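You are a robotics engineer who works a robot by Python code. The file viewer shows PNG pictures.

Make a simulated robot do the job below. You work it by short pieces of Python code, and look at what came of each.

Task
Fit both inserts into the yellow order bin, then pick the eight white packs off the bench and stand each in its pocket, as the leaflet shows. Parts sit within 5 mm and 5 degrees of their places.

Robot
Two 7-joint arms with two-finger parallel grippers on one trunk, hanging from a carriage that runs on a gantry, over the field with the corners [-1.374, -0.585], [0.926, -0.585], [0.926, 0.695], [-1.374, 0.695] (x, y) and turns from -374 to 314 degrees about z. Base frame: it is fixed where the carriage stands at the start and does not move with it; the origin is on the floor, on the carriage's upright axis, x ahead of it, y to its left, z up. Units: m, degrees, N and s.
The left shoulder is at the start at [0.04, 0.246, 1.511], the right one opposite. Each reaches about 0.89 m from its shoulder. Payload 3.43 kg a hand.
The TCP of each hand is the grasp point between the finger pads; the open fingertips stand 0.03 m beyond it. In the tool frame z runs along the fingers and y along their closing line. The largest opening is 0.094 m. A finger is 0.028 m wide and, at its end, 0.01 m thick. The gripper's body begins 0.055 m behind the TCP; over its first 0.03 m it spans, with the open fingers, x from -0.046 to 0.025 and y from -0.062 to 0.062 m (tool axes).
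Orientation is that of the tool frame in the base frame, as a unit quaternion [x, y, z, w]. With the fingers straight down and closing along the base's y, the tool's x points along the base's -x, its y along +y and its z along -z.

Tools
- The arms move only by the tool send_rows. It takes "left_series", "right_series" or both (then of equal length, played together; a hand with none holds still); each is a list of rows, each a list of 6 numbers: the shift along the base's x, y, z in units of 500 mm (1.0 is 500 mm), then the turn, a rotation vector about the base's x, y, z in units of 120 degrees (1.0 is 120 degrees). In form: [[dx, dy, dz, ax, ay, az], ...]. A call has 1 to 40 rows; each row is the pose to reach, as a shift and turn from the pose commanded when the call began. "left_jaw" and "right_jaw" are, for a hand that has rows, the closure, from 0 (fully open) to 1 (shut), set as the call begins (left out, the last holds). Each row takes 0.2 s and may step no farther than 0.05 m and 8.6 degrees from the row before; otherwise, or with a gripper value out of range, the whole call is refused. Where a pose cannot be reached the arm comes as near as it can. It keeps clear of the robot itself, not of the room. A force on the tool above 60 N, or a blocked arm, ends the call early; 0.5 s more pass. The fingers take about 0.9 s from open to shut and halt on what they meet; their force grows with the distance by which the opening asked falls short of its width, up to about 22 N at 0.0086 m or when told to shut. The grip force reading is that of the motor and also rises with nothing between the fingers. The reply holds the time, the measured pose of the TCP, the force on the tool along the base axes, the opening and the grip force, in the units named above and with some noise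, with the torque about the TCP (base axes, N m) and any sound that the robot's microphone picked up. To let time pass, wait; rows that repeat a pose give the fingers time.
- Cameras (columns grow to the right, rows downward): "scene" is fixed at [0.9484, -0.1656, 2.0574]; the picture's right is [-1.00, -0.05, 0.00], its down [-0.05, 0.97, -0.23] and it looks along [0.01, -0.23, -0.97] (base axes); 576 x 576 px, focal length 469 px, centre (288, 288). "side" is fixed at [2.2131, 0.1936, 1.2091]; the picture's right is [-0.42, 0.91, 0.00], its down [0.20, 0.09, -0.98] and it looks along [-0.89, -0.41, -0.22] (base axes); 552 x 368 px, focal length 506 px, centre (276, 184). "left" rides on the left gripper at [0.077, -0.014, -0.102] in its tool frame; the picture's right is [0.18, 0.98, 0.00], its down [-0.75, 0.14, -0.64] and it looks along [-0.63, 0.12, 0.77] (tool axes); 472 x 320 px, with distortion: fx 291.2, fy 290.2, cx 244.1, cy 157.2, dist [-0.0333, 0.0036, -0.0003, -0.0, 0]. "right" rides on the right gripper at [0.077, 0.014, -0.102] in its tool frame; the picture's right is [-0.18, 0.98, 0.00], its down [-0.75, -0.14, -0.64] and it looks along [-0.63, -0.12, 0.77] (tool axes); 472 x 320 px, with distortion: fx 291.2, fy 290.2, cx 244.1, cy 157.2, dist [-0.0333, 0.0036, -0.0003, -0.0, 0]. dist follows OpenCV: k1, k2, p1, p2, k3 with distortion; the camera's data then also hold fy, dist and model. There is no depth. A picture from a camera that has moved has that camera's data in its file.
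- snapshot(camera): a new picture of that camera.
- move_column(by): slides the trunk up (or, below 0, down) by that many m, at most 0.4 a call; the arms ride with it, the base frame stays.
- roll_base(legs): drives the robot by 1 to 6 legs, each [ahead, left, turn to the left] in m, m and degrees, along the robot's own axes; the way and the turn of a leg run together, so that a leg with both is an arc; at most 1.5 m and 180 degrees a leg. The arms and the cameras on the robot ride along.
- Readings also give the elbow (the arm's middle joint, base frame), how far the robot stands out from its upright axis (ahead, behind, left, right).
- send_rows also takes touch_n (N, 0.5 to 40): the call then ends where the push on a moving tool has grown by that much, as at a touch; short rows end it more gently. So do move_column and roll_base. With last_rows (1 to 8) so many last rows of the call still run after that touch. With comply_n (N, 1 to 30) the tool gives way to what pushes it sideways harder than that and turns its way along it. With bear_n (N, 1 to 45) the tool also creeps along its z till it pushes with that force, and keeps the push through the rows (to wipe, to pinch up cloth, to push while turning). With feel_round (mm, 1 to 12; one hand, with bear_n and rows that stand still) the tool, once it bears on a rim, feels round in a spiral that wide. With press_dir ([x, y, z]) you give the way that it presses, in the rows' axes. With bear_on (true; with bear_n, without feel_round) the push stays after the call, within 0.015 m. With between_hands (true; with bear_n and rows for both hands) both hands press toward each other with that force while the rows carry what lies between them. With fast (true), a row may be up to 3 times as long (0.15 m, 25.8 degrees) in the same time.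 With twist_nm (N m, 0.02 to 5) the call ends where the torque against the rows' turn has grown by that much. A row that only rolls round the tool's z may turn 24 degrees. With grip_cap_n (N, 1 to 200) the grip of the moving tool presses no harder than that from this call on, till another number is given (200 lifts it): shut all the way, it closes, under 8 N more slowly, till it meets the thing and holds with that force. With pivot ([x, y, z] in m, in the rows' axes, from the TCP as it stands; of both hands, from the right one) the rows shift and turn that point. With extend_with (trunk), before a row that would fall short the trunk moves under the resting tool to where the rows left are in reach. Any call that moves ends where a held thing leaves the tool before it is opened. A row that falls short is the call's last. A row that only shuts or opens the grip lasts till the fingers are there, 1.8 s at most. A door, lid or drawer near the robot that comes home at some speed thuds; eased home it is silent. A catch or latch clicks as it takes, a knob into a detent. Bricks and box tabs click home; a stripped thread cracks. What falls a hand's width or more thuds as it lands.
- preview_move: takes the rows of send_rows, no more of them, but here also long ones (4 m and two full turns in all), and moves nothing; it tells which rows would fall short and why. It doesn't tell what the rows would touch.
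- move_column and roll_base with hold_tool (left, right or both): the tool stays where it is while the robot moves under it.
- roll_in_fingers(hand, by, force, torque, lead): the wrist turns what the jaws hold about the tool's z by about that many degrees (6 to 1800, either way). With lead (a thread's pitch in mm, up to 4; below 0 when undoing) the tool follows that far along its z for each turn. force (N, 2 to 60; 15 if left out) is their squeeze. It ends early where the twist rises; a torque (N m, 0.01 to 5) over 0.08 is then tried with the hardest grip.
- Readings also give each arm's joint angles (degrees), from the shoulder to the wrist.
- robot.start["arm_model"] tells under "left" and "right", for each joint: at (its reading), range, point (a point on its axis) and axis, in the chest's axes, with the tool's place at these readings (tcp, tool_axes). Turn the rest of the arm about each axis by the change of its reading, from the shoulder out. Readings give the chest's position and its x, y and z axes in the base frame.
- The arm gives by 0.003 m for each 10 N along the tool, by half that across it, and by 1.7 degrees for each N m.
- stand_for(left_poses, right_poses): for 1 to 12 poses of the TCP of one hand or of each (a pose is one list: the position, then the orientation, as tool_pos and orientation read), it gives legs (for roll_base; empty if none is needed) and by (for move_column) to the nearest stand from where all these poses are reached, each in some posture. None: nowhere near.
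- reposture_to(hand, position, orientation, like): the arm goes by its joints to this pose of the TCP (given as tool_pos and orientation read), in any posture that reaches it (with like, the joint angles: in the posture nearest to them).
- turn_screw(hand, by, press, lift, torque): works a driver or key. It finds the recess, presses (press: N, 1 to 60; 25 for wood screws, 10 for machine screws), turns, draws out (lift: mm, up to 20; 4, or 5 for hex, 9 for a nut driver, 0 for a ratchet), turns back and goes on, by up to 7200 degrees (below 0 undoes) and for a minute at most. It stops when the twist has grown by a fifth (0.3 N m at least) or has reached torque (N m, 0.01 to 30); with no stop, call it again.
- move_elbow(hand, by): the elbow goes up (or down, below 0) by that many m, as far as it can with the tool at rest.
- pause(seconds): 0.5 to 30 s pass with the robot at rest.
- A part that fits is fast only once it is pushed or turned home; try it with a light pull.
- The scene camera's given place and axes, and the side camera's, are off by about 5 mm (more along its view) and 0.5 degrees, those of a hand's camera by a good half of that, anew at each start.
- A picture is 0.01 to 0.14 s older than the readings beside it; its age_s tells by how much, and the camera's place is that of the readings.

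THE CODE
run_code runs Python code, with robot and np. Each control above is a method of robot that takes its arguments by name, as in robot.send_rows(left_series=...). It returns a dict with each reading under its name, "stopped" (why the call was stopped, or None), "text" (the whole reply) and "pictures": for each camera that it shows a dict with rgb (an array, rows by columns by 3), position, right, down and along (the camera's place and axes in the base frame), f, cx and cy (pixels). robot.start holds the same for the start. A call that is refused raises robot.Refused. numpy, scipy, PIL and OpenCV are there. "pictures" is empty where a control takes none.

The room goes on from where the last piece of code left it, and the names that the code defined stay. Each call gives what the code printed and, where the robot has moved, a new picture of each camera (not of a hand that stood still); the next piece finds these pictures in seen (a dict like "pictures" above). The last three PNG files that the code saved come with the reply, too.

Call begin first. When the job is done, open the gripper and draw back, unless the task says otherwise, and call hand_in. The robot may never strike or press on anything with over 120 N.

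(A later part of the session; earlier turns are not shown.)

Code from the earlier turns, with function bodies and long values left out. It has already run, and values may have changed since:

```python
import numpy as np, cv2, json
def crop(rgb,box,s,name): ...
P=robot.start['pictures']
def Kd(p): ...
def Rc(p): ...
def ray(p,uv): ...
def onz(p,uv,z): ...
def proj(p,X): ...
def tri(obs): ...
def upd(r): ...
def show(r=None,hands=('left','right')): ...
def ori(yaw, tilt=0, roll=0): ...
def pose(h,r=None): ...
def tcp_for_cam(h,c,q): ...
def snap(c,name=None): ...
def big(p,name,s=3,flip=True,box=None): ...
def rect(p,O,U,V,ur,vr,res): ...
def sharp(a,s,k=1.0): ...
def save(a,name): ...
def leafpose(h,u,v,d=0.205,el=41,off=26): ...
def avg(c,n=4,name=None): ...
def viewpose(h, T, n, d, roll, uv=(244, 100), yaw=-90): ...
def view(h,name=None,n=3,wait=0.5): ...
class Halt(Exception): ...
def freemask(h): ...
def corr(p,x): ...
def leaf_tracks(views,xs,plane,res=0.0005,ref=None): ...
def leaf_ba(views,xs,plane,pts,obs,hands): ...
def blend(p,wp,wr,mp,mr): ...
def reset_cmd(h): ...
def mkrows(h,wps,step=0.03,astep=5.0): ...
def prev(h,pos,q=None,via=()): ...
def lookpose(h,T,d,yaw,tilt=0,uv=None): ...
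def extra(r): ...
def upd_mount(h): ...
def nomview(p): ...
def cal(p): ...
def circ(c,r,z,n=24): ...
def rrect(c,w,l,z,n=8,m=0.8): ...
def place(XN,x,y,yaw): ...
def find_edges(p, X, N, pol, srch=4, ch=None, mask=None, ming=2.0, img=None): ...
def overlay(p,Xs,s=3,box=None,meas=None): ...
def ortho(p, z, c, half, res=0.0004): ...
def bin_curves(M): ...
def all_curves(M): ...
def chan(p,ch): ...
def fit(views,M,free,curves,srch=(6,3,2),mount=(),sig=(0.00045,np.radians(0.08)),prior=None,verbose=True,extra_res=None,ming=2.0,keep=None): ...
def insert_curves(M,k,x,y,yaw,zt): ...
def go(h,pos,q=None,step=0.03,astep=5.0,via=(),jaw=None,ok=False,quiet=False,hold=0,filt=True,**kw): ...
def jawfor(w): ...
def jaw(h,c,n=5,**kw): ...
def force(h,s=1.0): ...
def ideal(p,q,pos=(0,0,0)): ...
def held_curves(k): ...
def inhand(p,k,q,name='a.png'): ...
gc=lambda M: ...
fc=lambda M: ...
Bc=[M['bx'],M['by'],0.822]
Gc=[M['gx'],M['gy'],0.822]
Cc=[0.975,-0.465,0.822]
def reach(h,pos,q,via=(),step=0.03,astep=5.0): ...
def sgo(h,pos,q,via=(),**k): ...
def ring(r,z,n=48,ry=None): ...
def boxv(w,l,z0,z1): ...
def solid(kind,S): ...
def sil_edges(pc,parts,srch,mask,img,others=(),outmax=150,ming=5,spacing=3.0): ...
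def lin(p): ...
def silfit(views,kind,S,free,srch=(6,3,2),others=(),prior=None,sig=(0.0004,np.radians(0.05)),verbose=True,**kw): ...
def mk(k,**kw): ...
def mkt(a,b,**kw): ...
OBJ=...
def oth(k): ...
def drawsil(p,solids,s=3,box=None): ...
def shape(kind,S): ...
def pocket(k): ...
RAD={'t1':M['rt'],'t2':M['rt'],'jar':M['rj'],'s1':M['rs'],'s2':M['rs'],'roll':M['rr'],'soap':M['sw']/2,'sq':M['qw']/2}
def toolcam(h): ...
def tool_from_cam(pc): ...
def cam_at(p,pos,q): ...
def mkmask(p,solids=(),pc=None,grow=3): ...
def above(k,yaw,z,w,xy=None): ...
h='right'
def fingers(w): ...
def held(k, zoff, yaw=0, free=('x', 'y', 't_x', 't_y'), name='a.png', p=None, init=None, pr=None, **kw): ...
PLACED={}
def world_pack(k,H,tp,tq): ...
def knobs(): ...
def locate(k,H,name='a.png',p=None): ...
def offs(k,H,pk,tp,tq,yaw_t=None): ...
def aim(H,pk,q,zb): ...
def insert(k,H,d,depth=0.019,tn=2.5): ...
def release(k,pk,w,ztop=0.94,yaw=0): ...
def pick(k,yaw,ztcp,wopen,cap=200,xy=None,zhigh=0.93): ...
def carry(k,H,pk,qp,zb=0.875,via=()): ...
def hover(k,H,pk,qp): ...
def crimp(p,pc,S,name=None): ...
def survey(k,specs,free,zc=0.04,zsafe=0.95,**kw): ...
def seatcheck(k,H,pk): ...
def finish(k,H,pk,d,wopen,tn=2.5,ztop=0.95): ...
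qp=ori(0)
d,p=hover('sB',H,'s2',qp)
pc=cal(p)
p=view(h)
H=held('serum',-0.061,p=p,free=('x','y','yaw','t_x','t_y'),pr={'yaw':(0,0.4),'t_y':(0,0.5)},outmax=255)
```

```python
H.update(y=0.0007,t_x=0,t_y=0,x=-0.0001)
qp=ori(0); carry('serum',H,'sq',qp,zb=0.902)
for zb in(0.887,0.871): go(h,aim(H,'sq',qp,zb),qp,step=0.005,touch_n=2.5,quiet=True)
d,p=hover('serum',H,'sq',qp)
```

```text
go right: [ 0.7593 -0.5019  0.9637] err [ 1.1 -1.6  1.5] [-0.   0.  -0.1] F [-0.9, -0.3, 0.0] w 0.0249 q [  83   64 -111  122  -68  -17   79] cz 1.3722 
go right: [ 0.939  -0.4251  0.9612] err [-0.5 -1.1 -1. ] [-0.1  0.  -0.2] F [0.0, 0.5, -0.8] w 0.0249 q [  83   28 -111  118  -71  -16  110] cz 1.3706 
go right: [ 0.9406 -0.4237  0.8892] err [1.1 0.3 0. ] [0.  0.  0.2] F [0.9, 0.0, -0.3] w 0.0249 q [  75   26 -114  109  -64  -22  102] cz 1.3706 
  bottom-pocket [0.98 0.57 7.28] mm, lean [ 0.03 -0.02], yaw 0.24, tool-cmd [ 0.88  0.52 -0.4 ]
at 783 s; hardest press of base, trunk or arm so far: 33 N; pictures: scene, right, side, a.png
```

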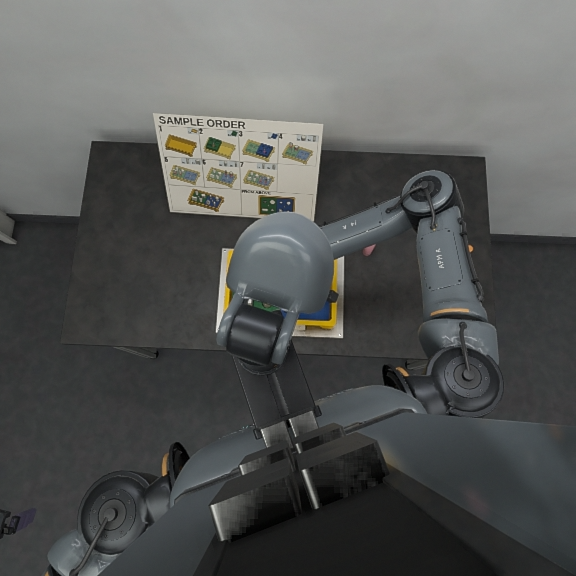

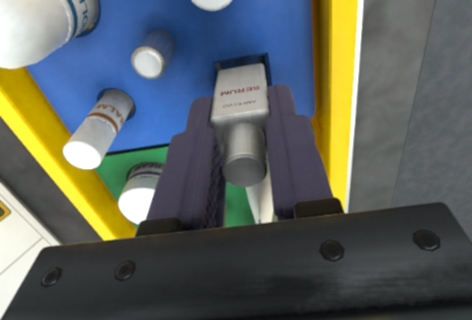

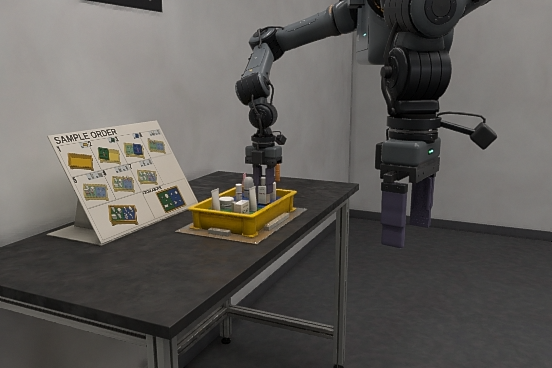

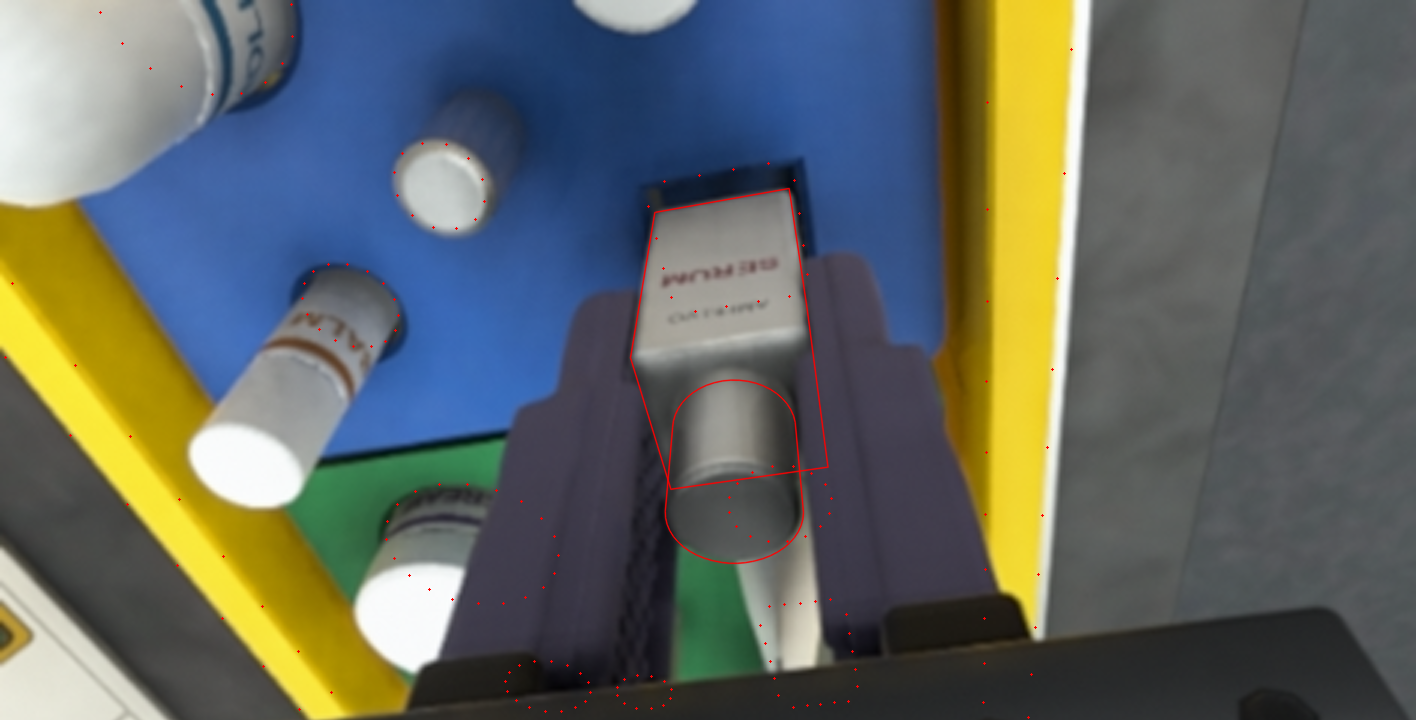

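```python
finish('serum',H,'sq',d,0.040,tn=2.5,ztop=0.96)
go(h,[0.94,-0.46,0.99],ori(0),jaw=0.0)
VF=[]
for c,dd,yaw,tilt in((Bc,0.31,0,0),(Gc,0.31,0,0),(Cc,0.38,0,-10),(Gc,0.31,60,0),(Gc,0.31,90,0),(Cc,0.40,90,-12),(Bc,0.31,90,0),(Bc,0.31,170,0),(Gc,0.31,150,0)):
    t,q=lookpose(h,[c[0],c[1],0.83],dd,yaw,tilt); assert t[2]>0.97
    try: sgo(h,t,q,astep=6,quiet=True); VF.append(view(h))
    except Halt as e:
        if str(e)!='preview': raise
sol=[V for k in PLACED for V in solid(*OBJ[k])]
save(np.vstack([drawsil(cal(VF[i]),sol,3,(40,0,440,220)) for i in(0,1)]),'a.png')
save(np.vstack([cv2.resize(VF[i]['rgb'][:220,40:440],None,fx=3,fy=3,interpolation=cv2.INTER_CUBIC)[::-1,::-1] for i in(2,5)]),'b.png')
```

```text
go right: [ 0.9389 -0.4247  0.8849] err [-0.  -0.4  0. ] [0.  0.  0.2] F [-0.3, -0.4, -0.5] w 0.0249 q [  75   26 -116  108  -63  -22  101] cz 1.3729 
go right: [ 0.9382 -0.4239  0.8677] err [-0.7  0.4  4.8] [0.  0.  0.2] F [-0.8, -0.6, -0.2] w 0.0249 q [  73   26 -116  105  -61  -23   99] cz 1.3729 stopped in row 19 (right hand): the force on the tool changed by as much as
  sunk below pocket rim mm 14.2
F [0.2, 0.27, 0.18] M [0.01, -0.01, -0.01] w 0.0249 
go right: [ 0.9382 -0.4239  0.8677] err [-0.7  0.4  0.8] [0.  0.  0.2] F [-0.14, -0.14, 0.38] w 0.0249 q [  73   26 -116  105  -61  -23   99] cz 1.3729 
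go right: [ 0.9389 -0.4241  0.868 ] err [-0.   0.2  1.9] [0.1 0.  0.2] F [0.05, 0.7, 3.21] w 0.0249 q [  73   26 -116  105  -61  -23   99] cz 1.3729 
  bottom-pocket [  0.78  -0.26 -14.  ] mm, lean [ 0.07 -0.04], yaw 0.20, tool-cmd [1.41 0.07 0.77]
jaw right [0.9403, -0.4248, 0.8664] w 0.04 gf 0.1 F [-0.1, 0.18, 0.29] M [0.02, 0.02, 0.0]  
go right: [ 0.9391 -0.4254  0.8873] err [ 0.2 -1.1  0.6] [0.1 0.1 0.1] F [0.5, 0.0, -0.2] w 0.04 q [  75   26 -115  108  -64  -22  102] cz 1.3729 
go right: [ 0.9387 -0.4248  0.9591] err [-0.2 -0.5 -0.9] [0.1 0.1 0.1] F [-0.3, -0.1, 0.6] w 0.04 q [  83   29 -111  118  -71  -17  110] cz 1.3709 
go right: [ 0.941  -0.459   0.9895] err [ 1.   1.  -0.5] [0.1 0.1 0.1] F [0.4, 0.2, -0.2] w 0.0936 q [  88   30 -111  116  -70  -11  106] cz 1.3742
at 818 s; hardest press of base, trunk or arm so far: 33 N; pictures: scene, right, side, a.png, b.png
```

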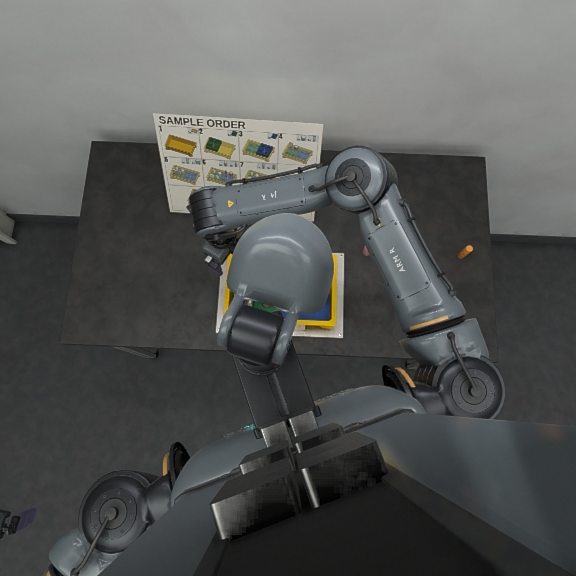

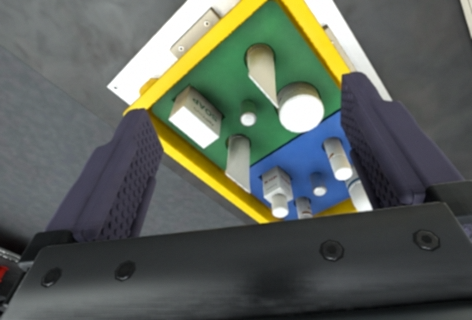

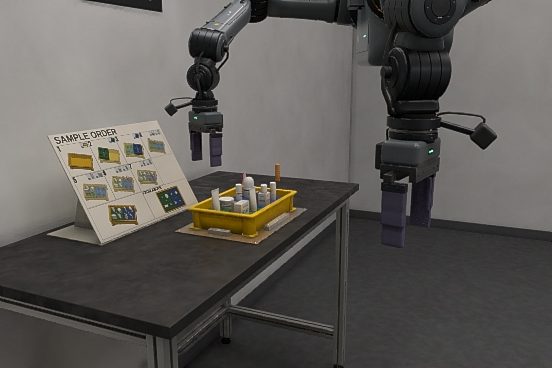

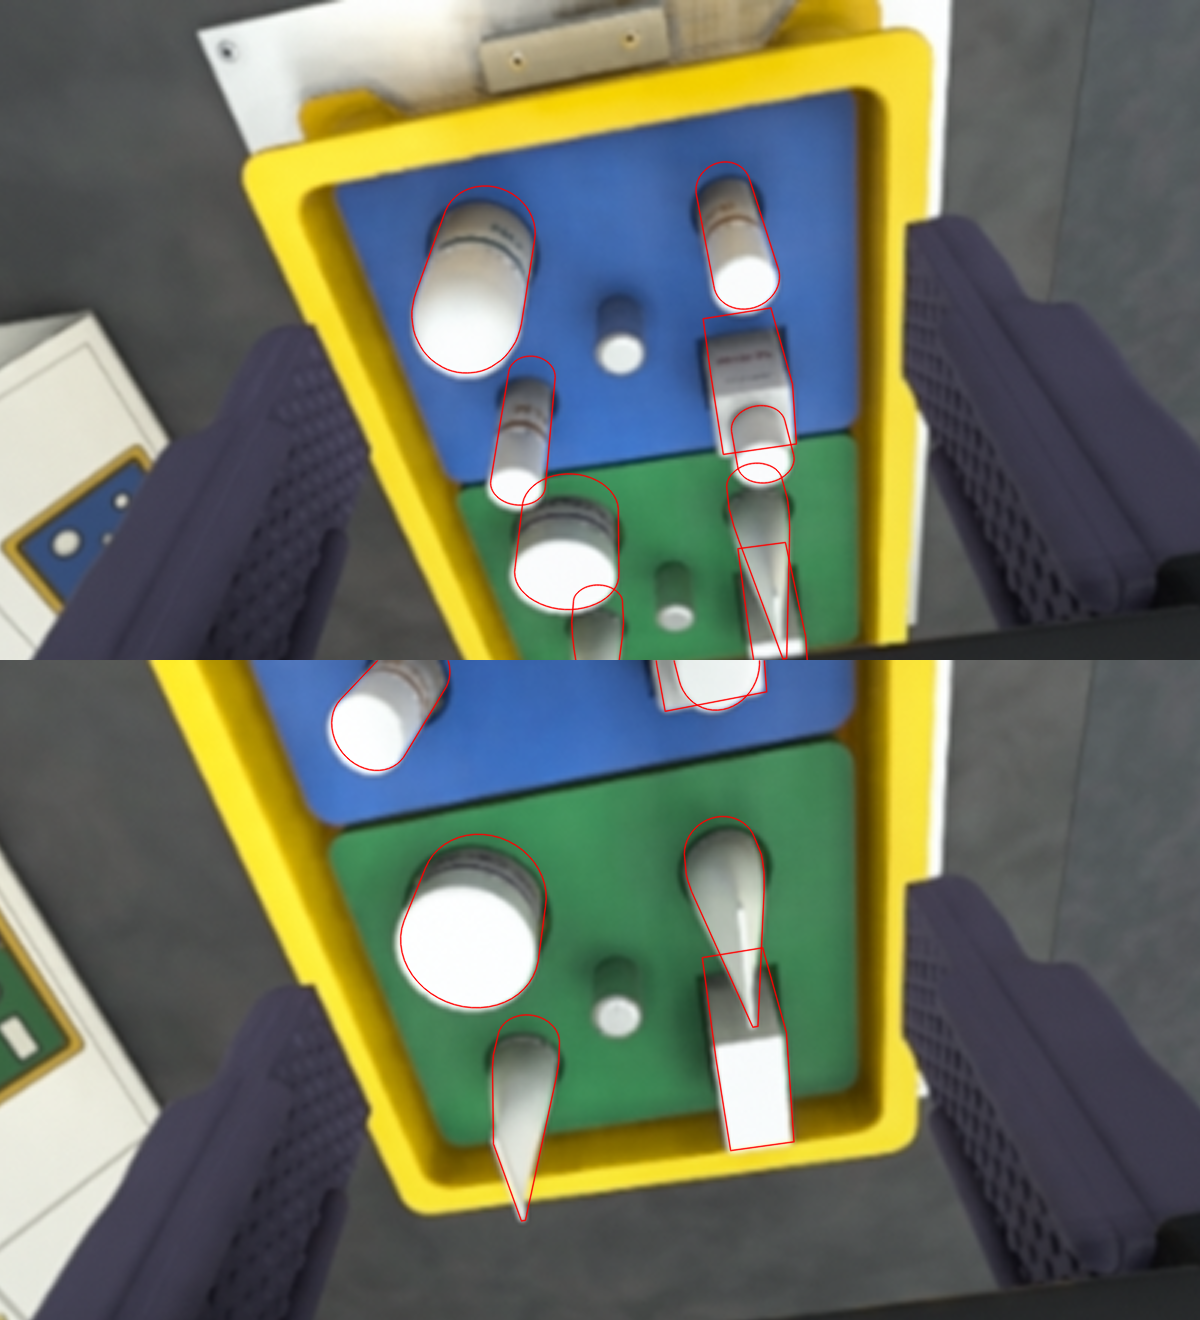

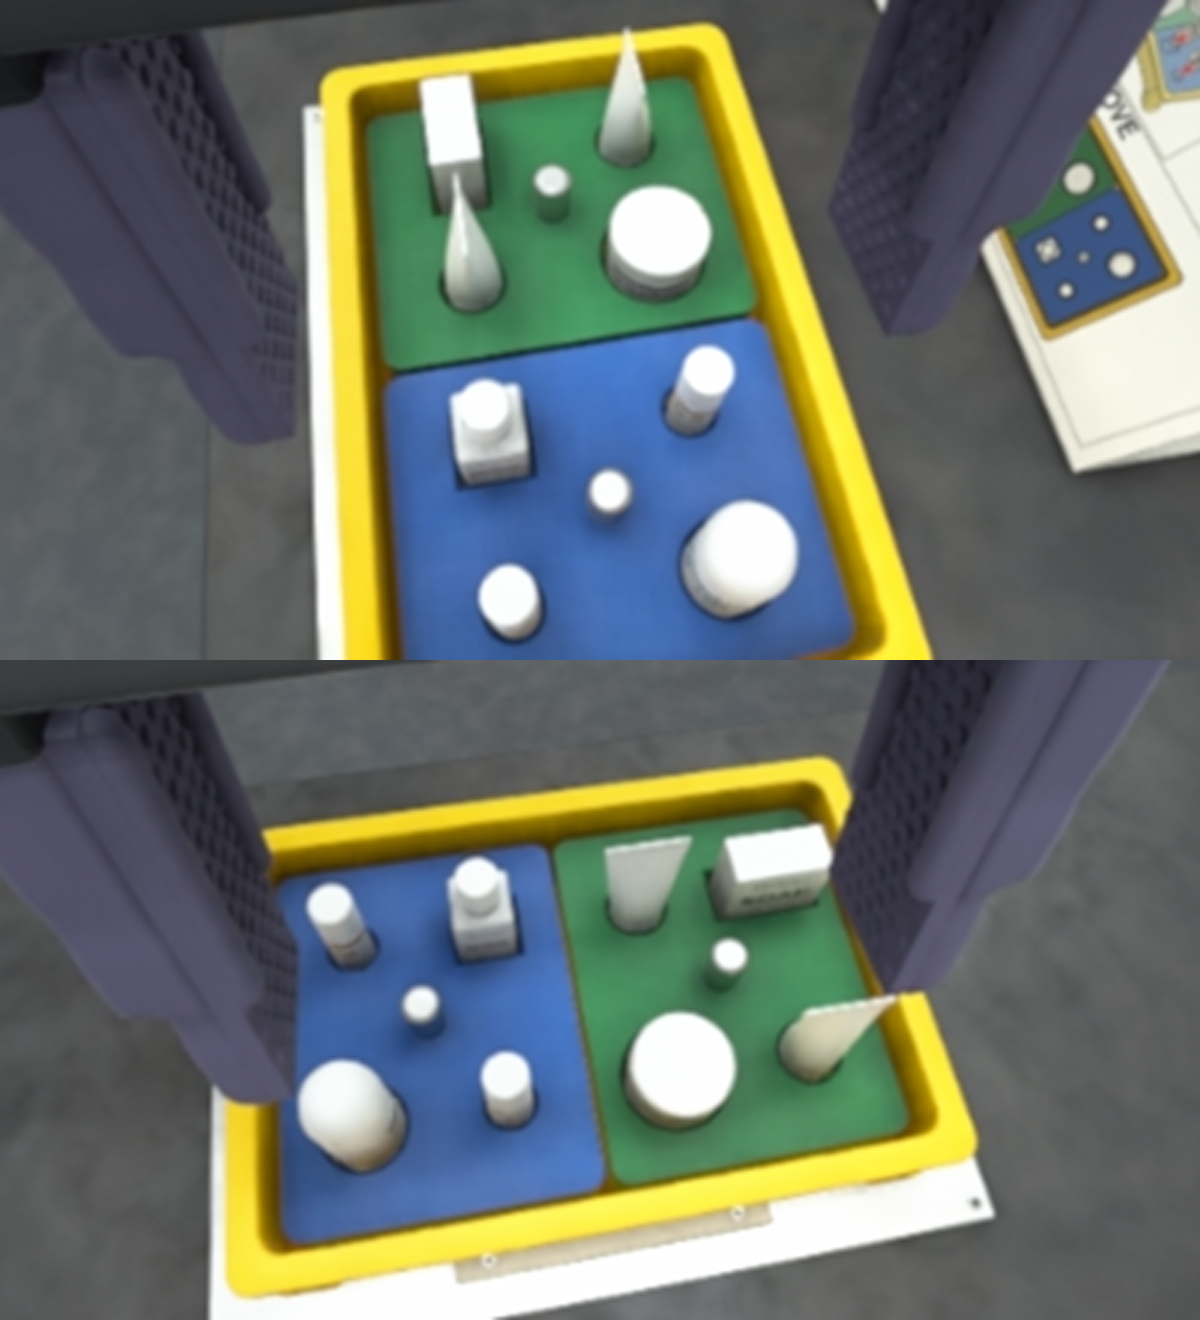

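```python
VFc=[cal(p) for p in VF]
for k,pk in PLACED.items():
    kind,S=OBJ[k]; vs=[]
    for v in VFc:
        v=dict(v); low=np.vstack([ring(RAD[pk]*(1.45 if kind in('box','serum') else 1.1),0.80),ring(RAD[pk]*(1.2 if kind in('box','serum') else 1.1),0.8225)])+[S['x'],S['y'],0]
        v['mask']=mkmask(v,[low],v,grow=1); vs.append(v)
    fr=['x','y','z']+(['yaw'] if kind in('box','serum','tube') else [])
    F=silfit(vs,kind,S,fr,others=[V for k2 in PLACED if k2!=k for V in solid(*OBJ[k2])]+knobs(),srch=(3,2),verbose=False)
    print(k,pk,'offset mm',np.round([1000*(F[a]-S[a]) for a in 'xyz'],1),'yaw',round(F['yaw'],1) if 'yaw' in fr else '-')
for k in('tB','tA'):
    for i in(1,3): crimp(VF[i],VFc[i],OBJ[k][1])
sgo(h,[0.72,-0.47,1.04],ori(0),astep=6)
r=upd(robot.move_column(by=0.10)); print(r['stopped'],extra(r))
r=upd(robot.roll_base(legs=[[-0.25,-0.45,0]])); print(r['stopped'],extra(r)); show()
s=avg('scene',4); d=avg('side',4)
save(np.vstack([cv2.resize(x['rgb'][170:360,190:510].astype(np.float32),None,fx=3.5,fy=3.5,interpolation=cv2.INTER_CUBIC) for x in(P['scene'],s)]),'a.png')
crop(d['rgb'],(150,140,370,260),6,'b.png')
```

```text
jar jar offset mm [-0.1 -1.3  2. ] yaw -
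tB t1 offset mm [-1.3 -0.1  1.1] yaw 0.4
tA t2 offset mm [-0.6 -0.8  0.8] yaw 0.7
soap soap offset mm [ 1.1 -0.8  0.1] yaw -1.0
roll roll offset mm [0.5 0.1 1.7] yaw -
sA s1 offset mm [ 0.4 -0.9  1.2] yaw -
sB s2 offset mm [ 0.4 -0.7  1.6] yaw -
serum sq offset mm [-0.4 -1.2  1.5] yaw 2.1
  crimp yaw -12.30, side offset 2.78 mm, scatter 0.63 mm
  crimp yaw -0.47, side offset -0.02 mm, scatter 0.03 mm
  crimp yaw -1.18, side offset -0.68 mm, scatter 0.09 mm
  crimp yaw -0.22, side offset -0.86 mm, scatter 0.06 mm
go right: [ 0.7198 -0.4698  1.0408] err [-0.2  0.2  0.8] [-0.2  0.   0. ] F [0.5, 0.5, -0.2] w 0.0936 q [  98   76 -114  136  -77  -10   81] cz 1.372 
None []
None []
t 828.3 stopped None base [0.4029, -0.0022, -68.5] chest [0.4069, -0.0021, 1.4702]
left [1.0226, 0.1362, 1.1091] [0.771, 0.637, 0.0, 0.002] F [-1.1, -0.8, 1.0] M [-0.02, 0.02, 0.0] w 0.094 gf 0.1 q [78.9, 128.4, -105.2, 113.5, -65.2, -2.9, 41.2]
right [0.204, -0.4032, 1.1402] [0.008, 1.0, -0.001, -0.001] F [0.1, 0.1, 1.4] M [0.03, 0.01, 0.02] w 0.0936 gf 0.0 q [100.2, 75.5, -116.3, 136.3, -76.7, -10.1, 81.4]
at 828 s; hardest press of base, trunk or arm so far: 33 N; pictures: scene, right, left, side, a.png, b.png
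```

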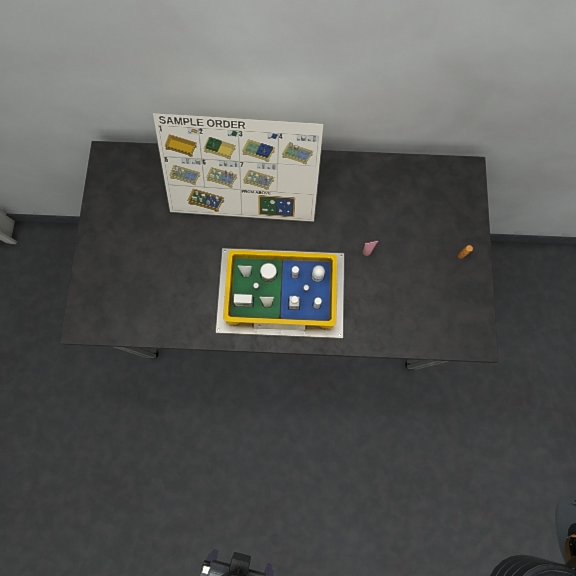

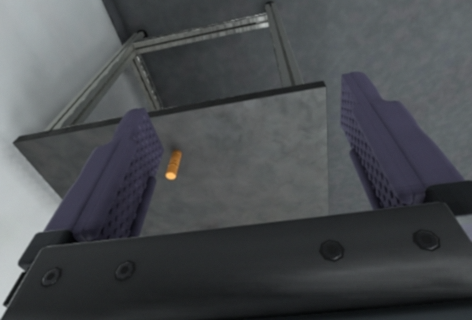

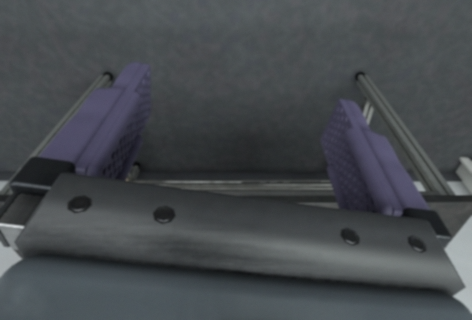

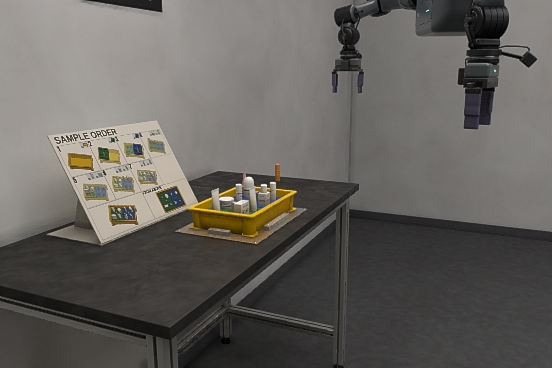

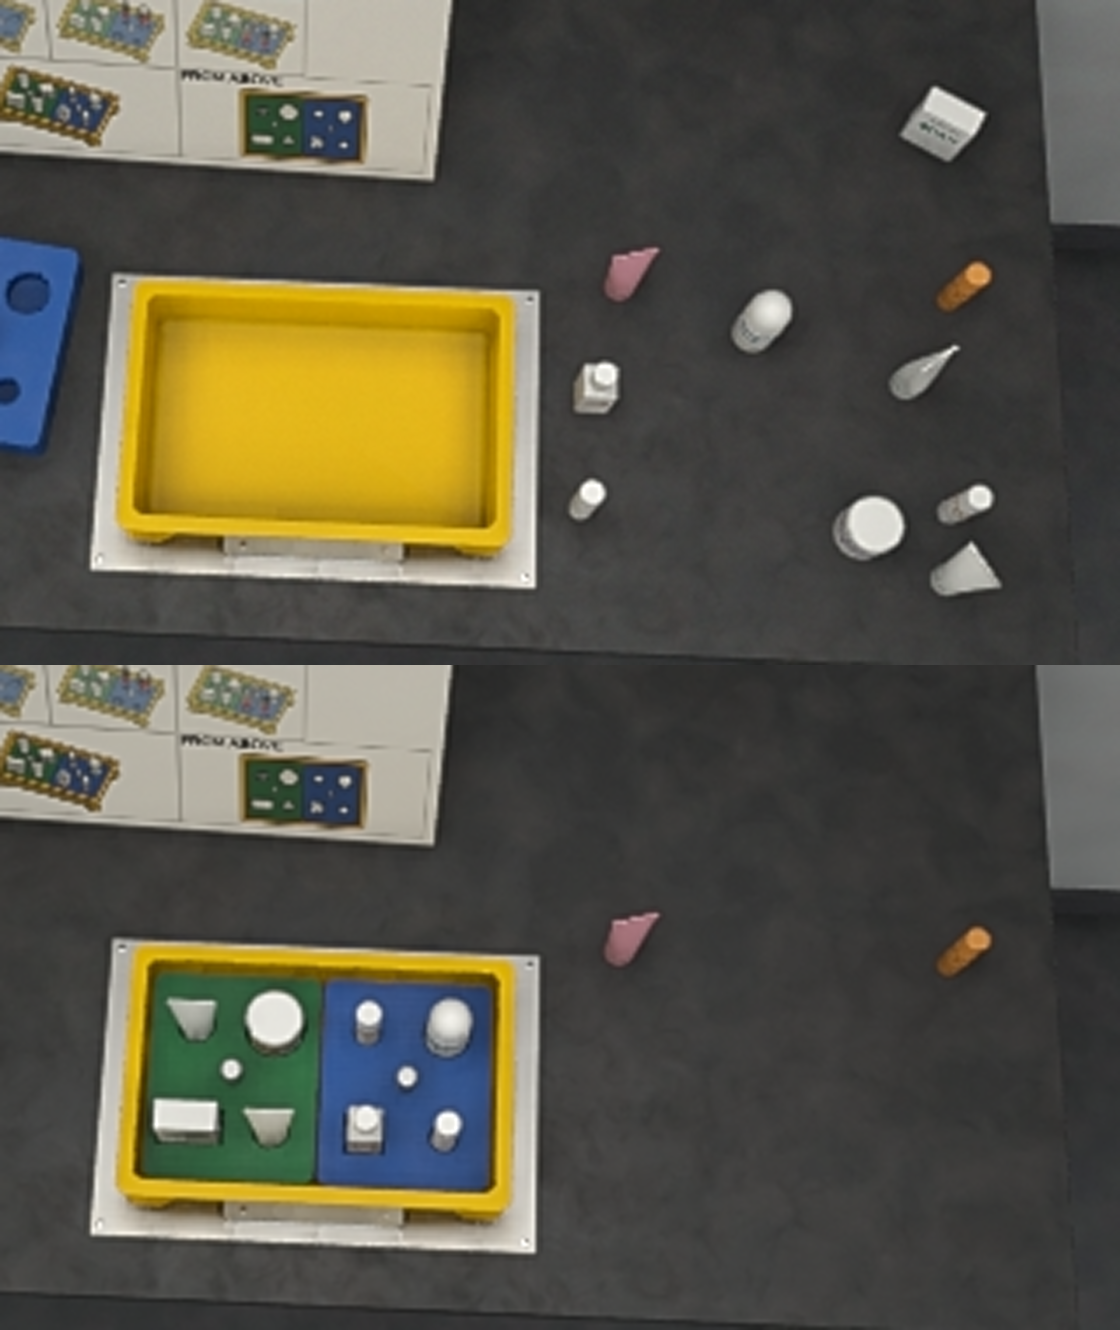

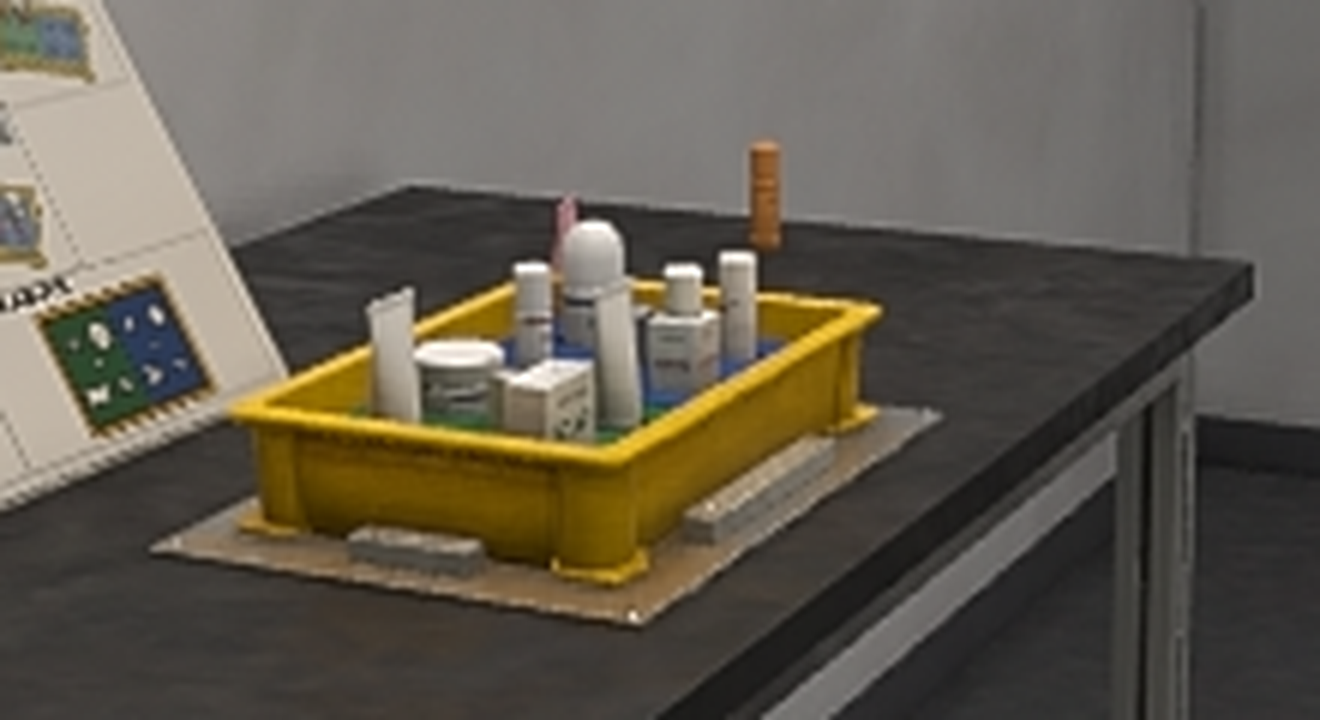

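Request:
hand_in()

```text
Handed in.
```

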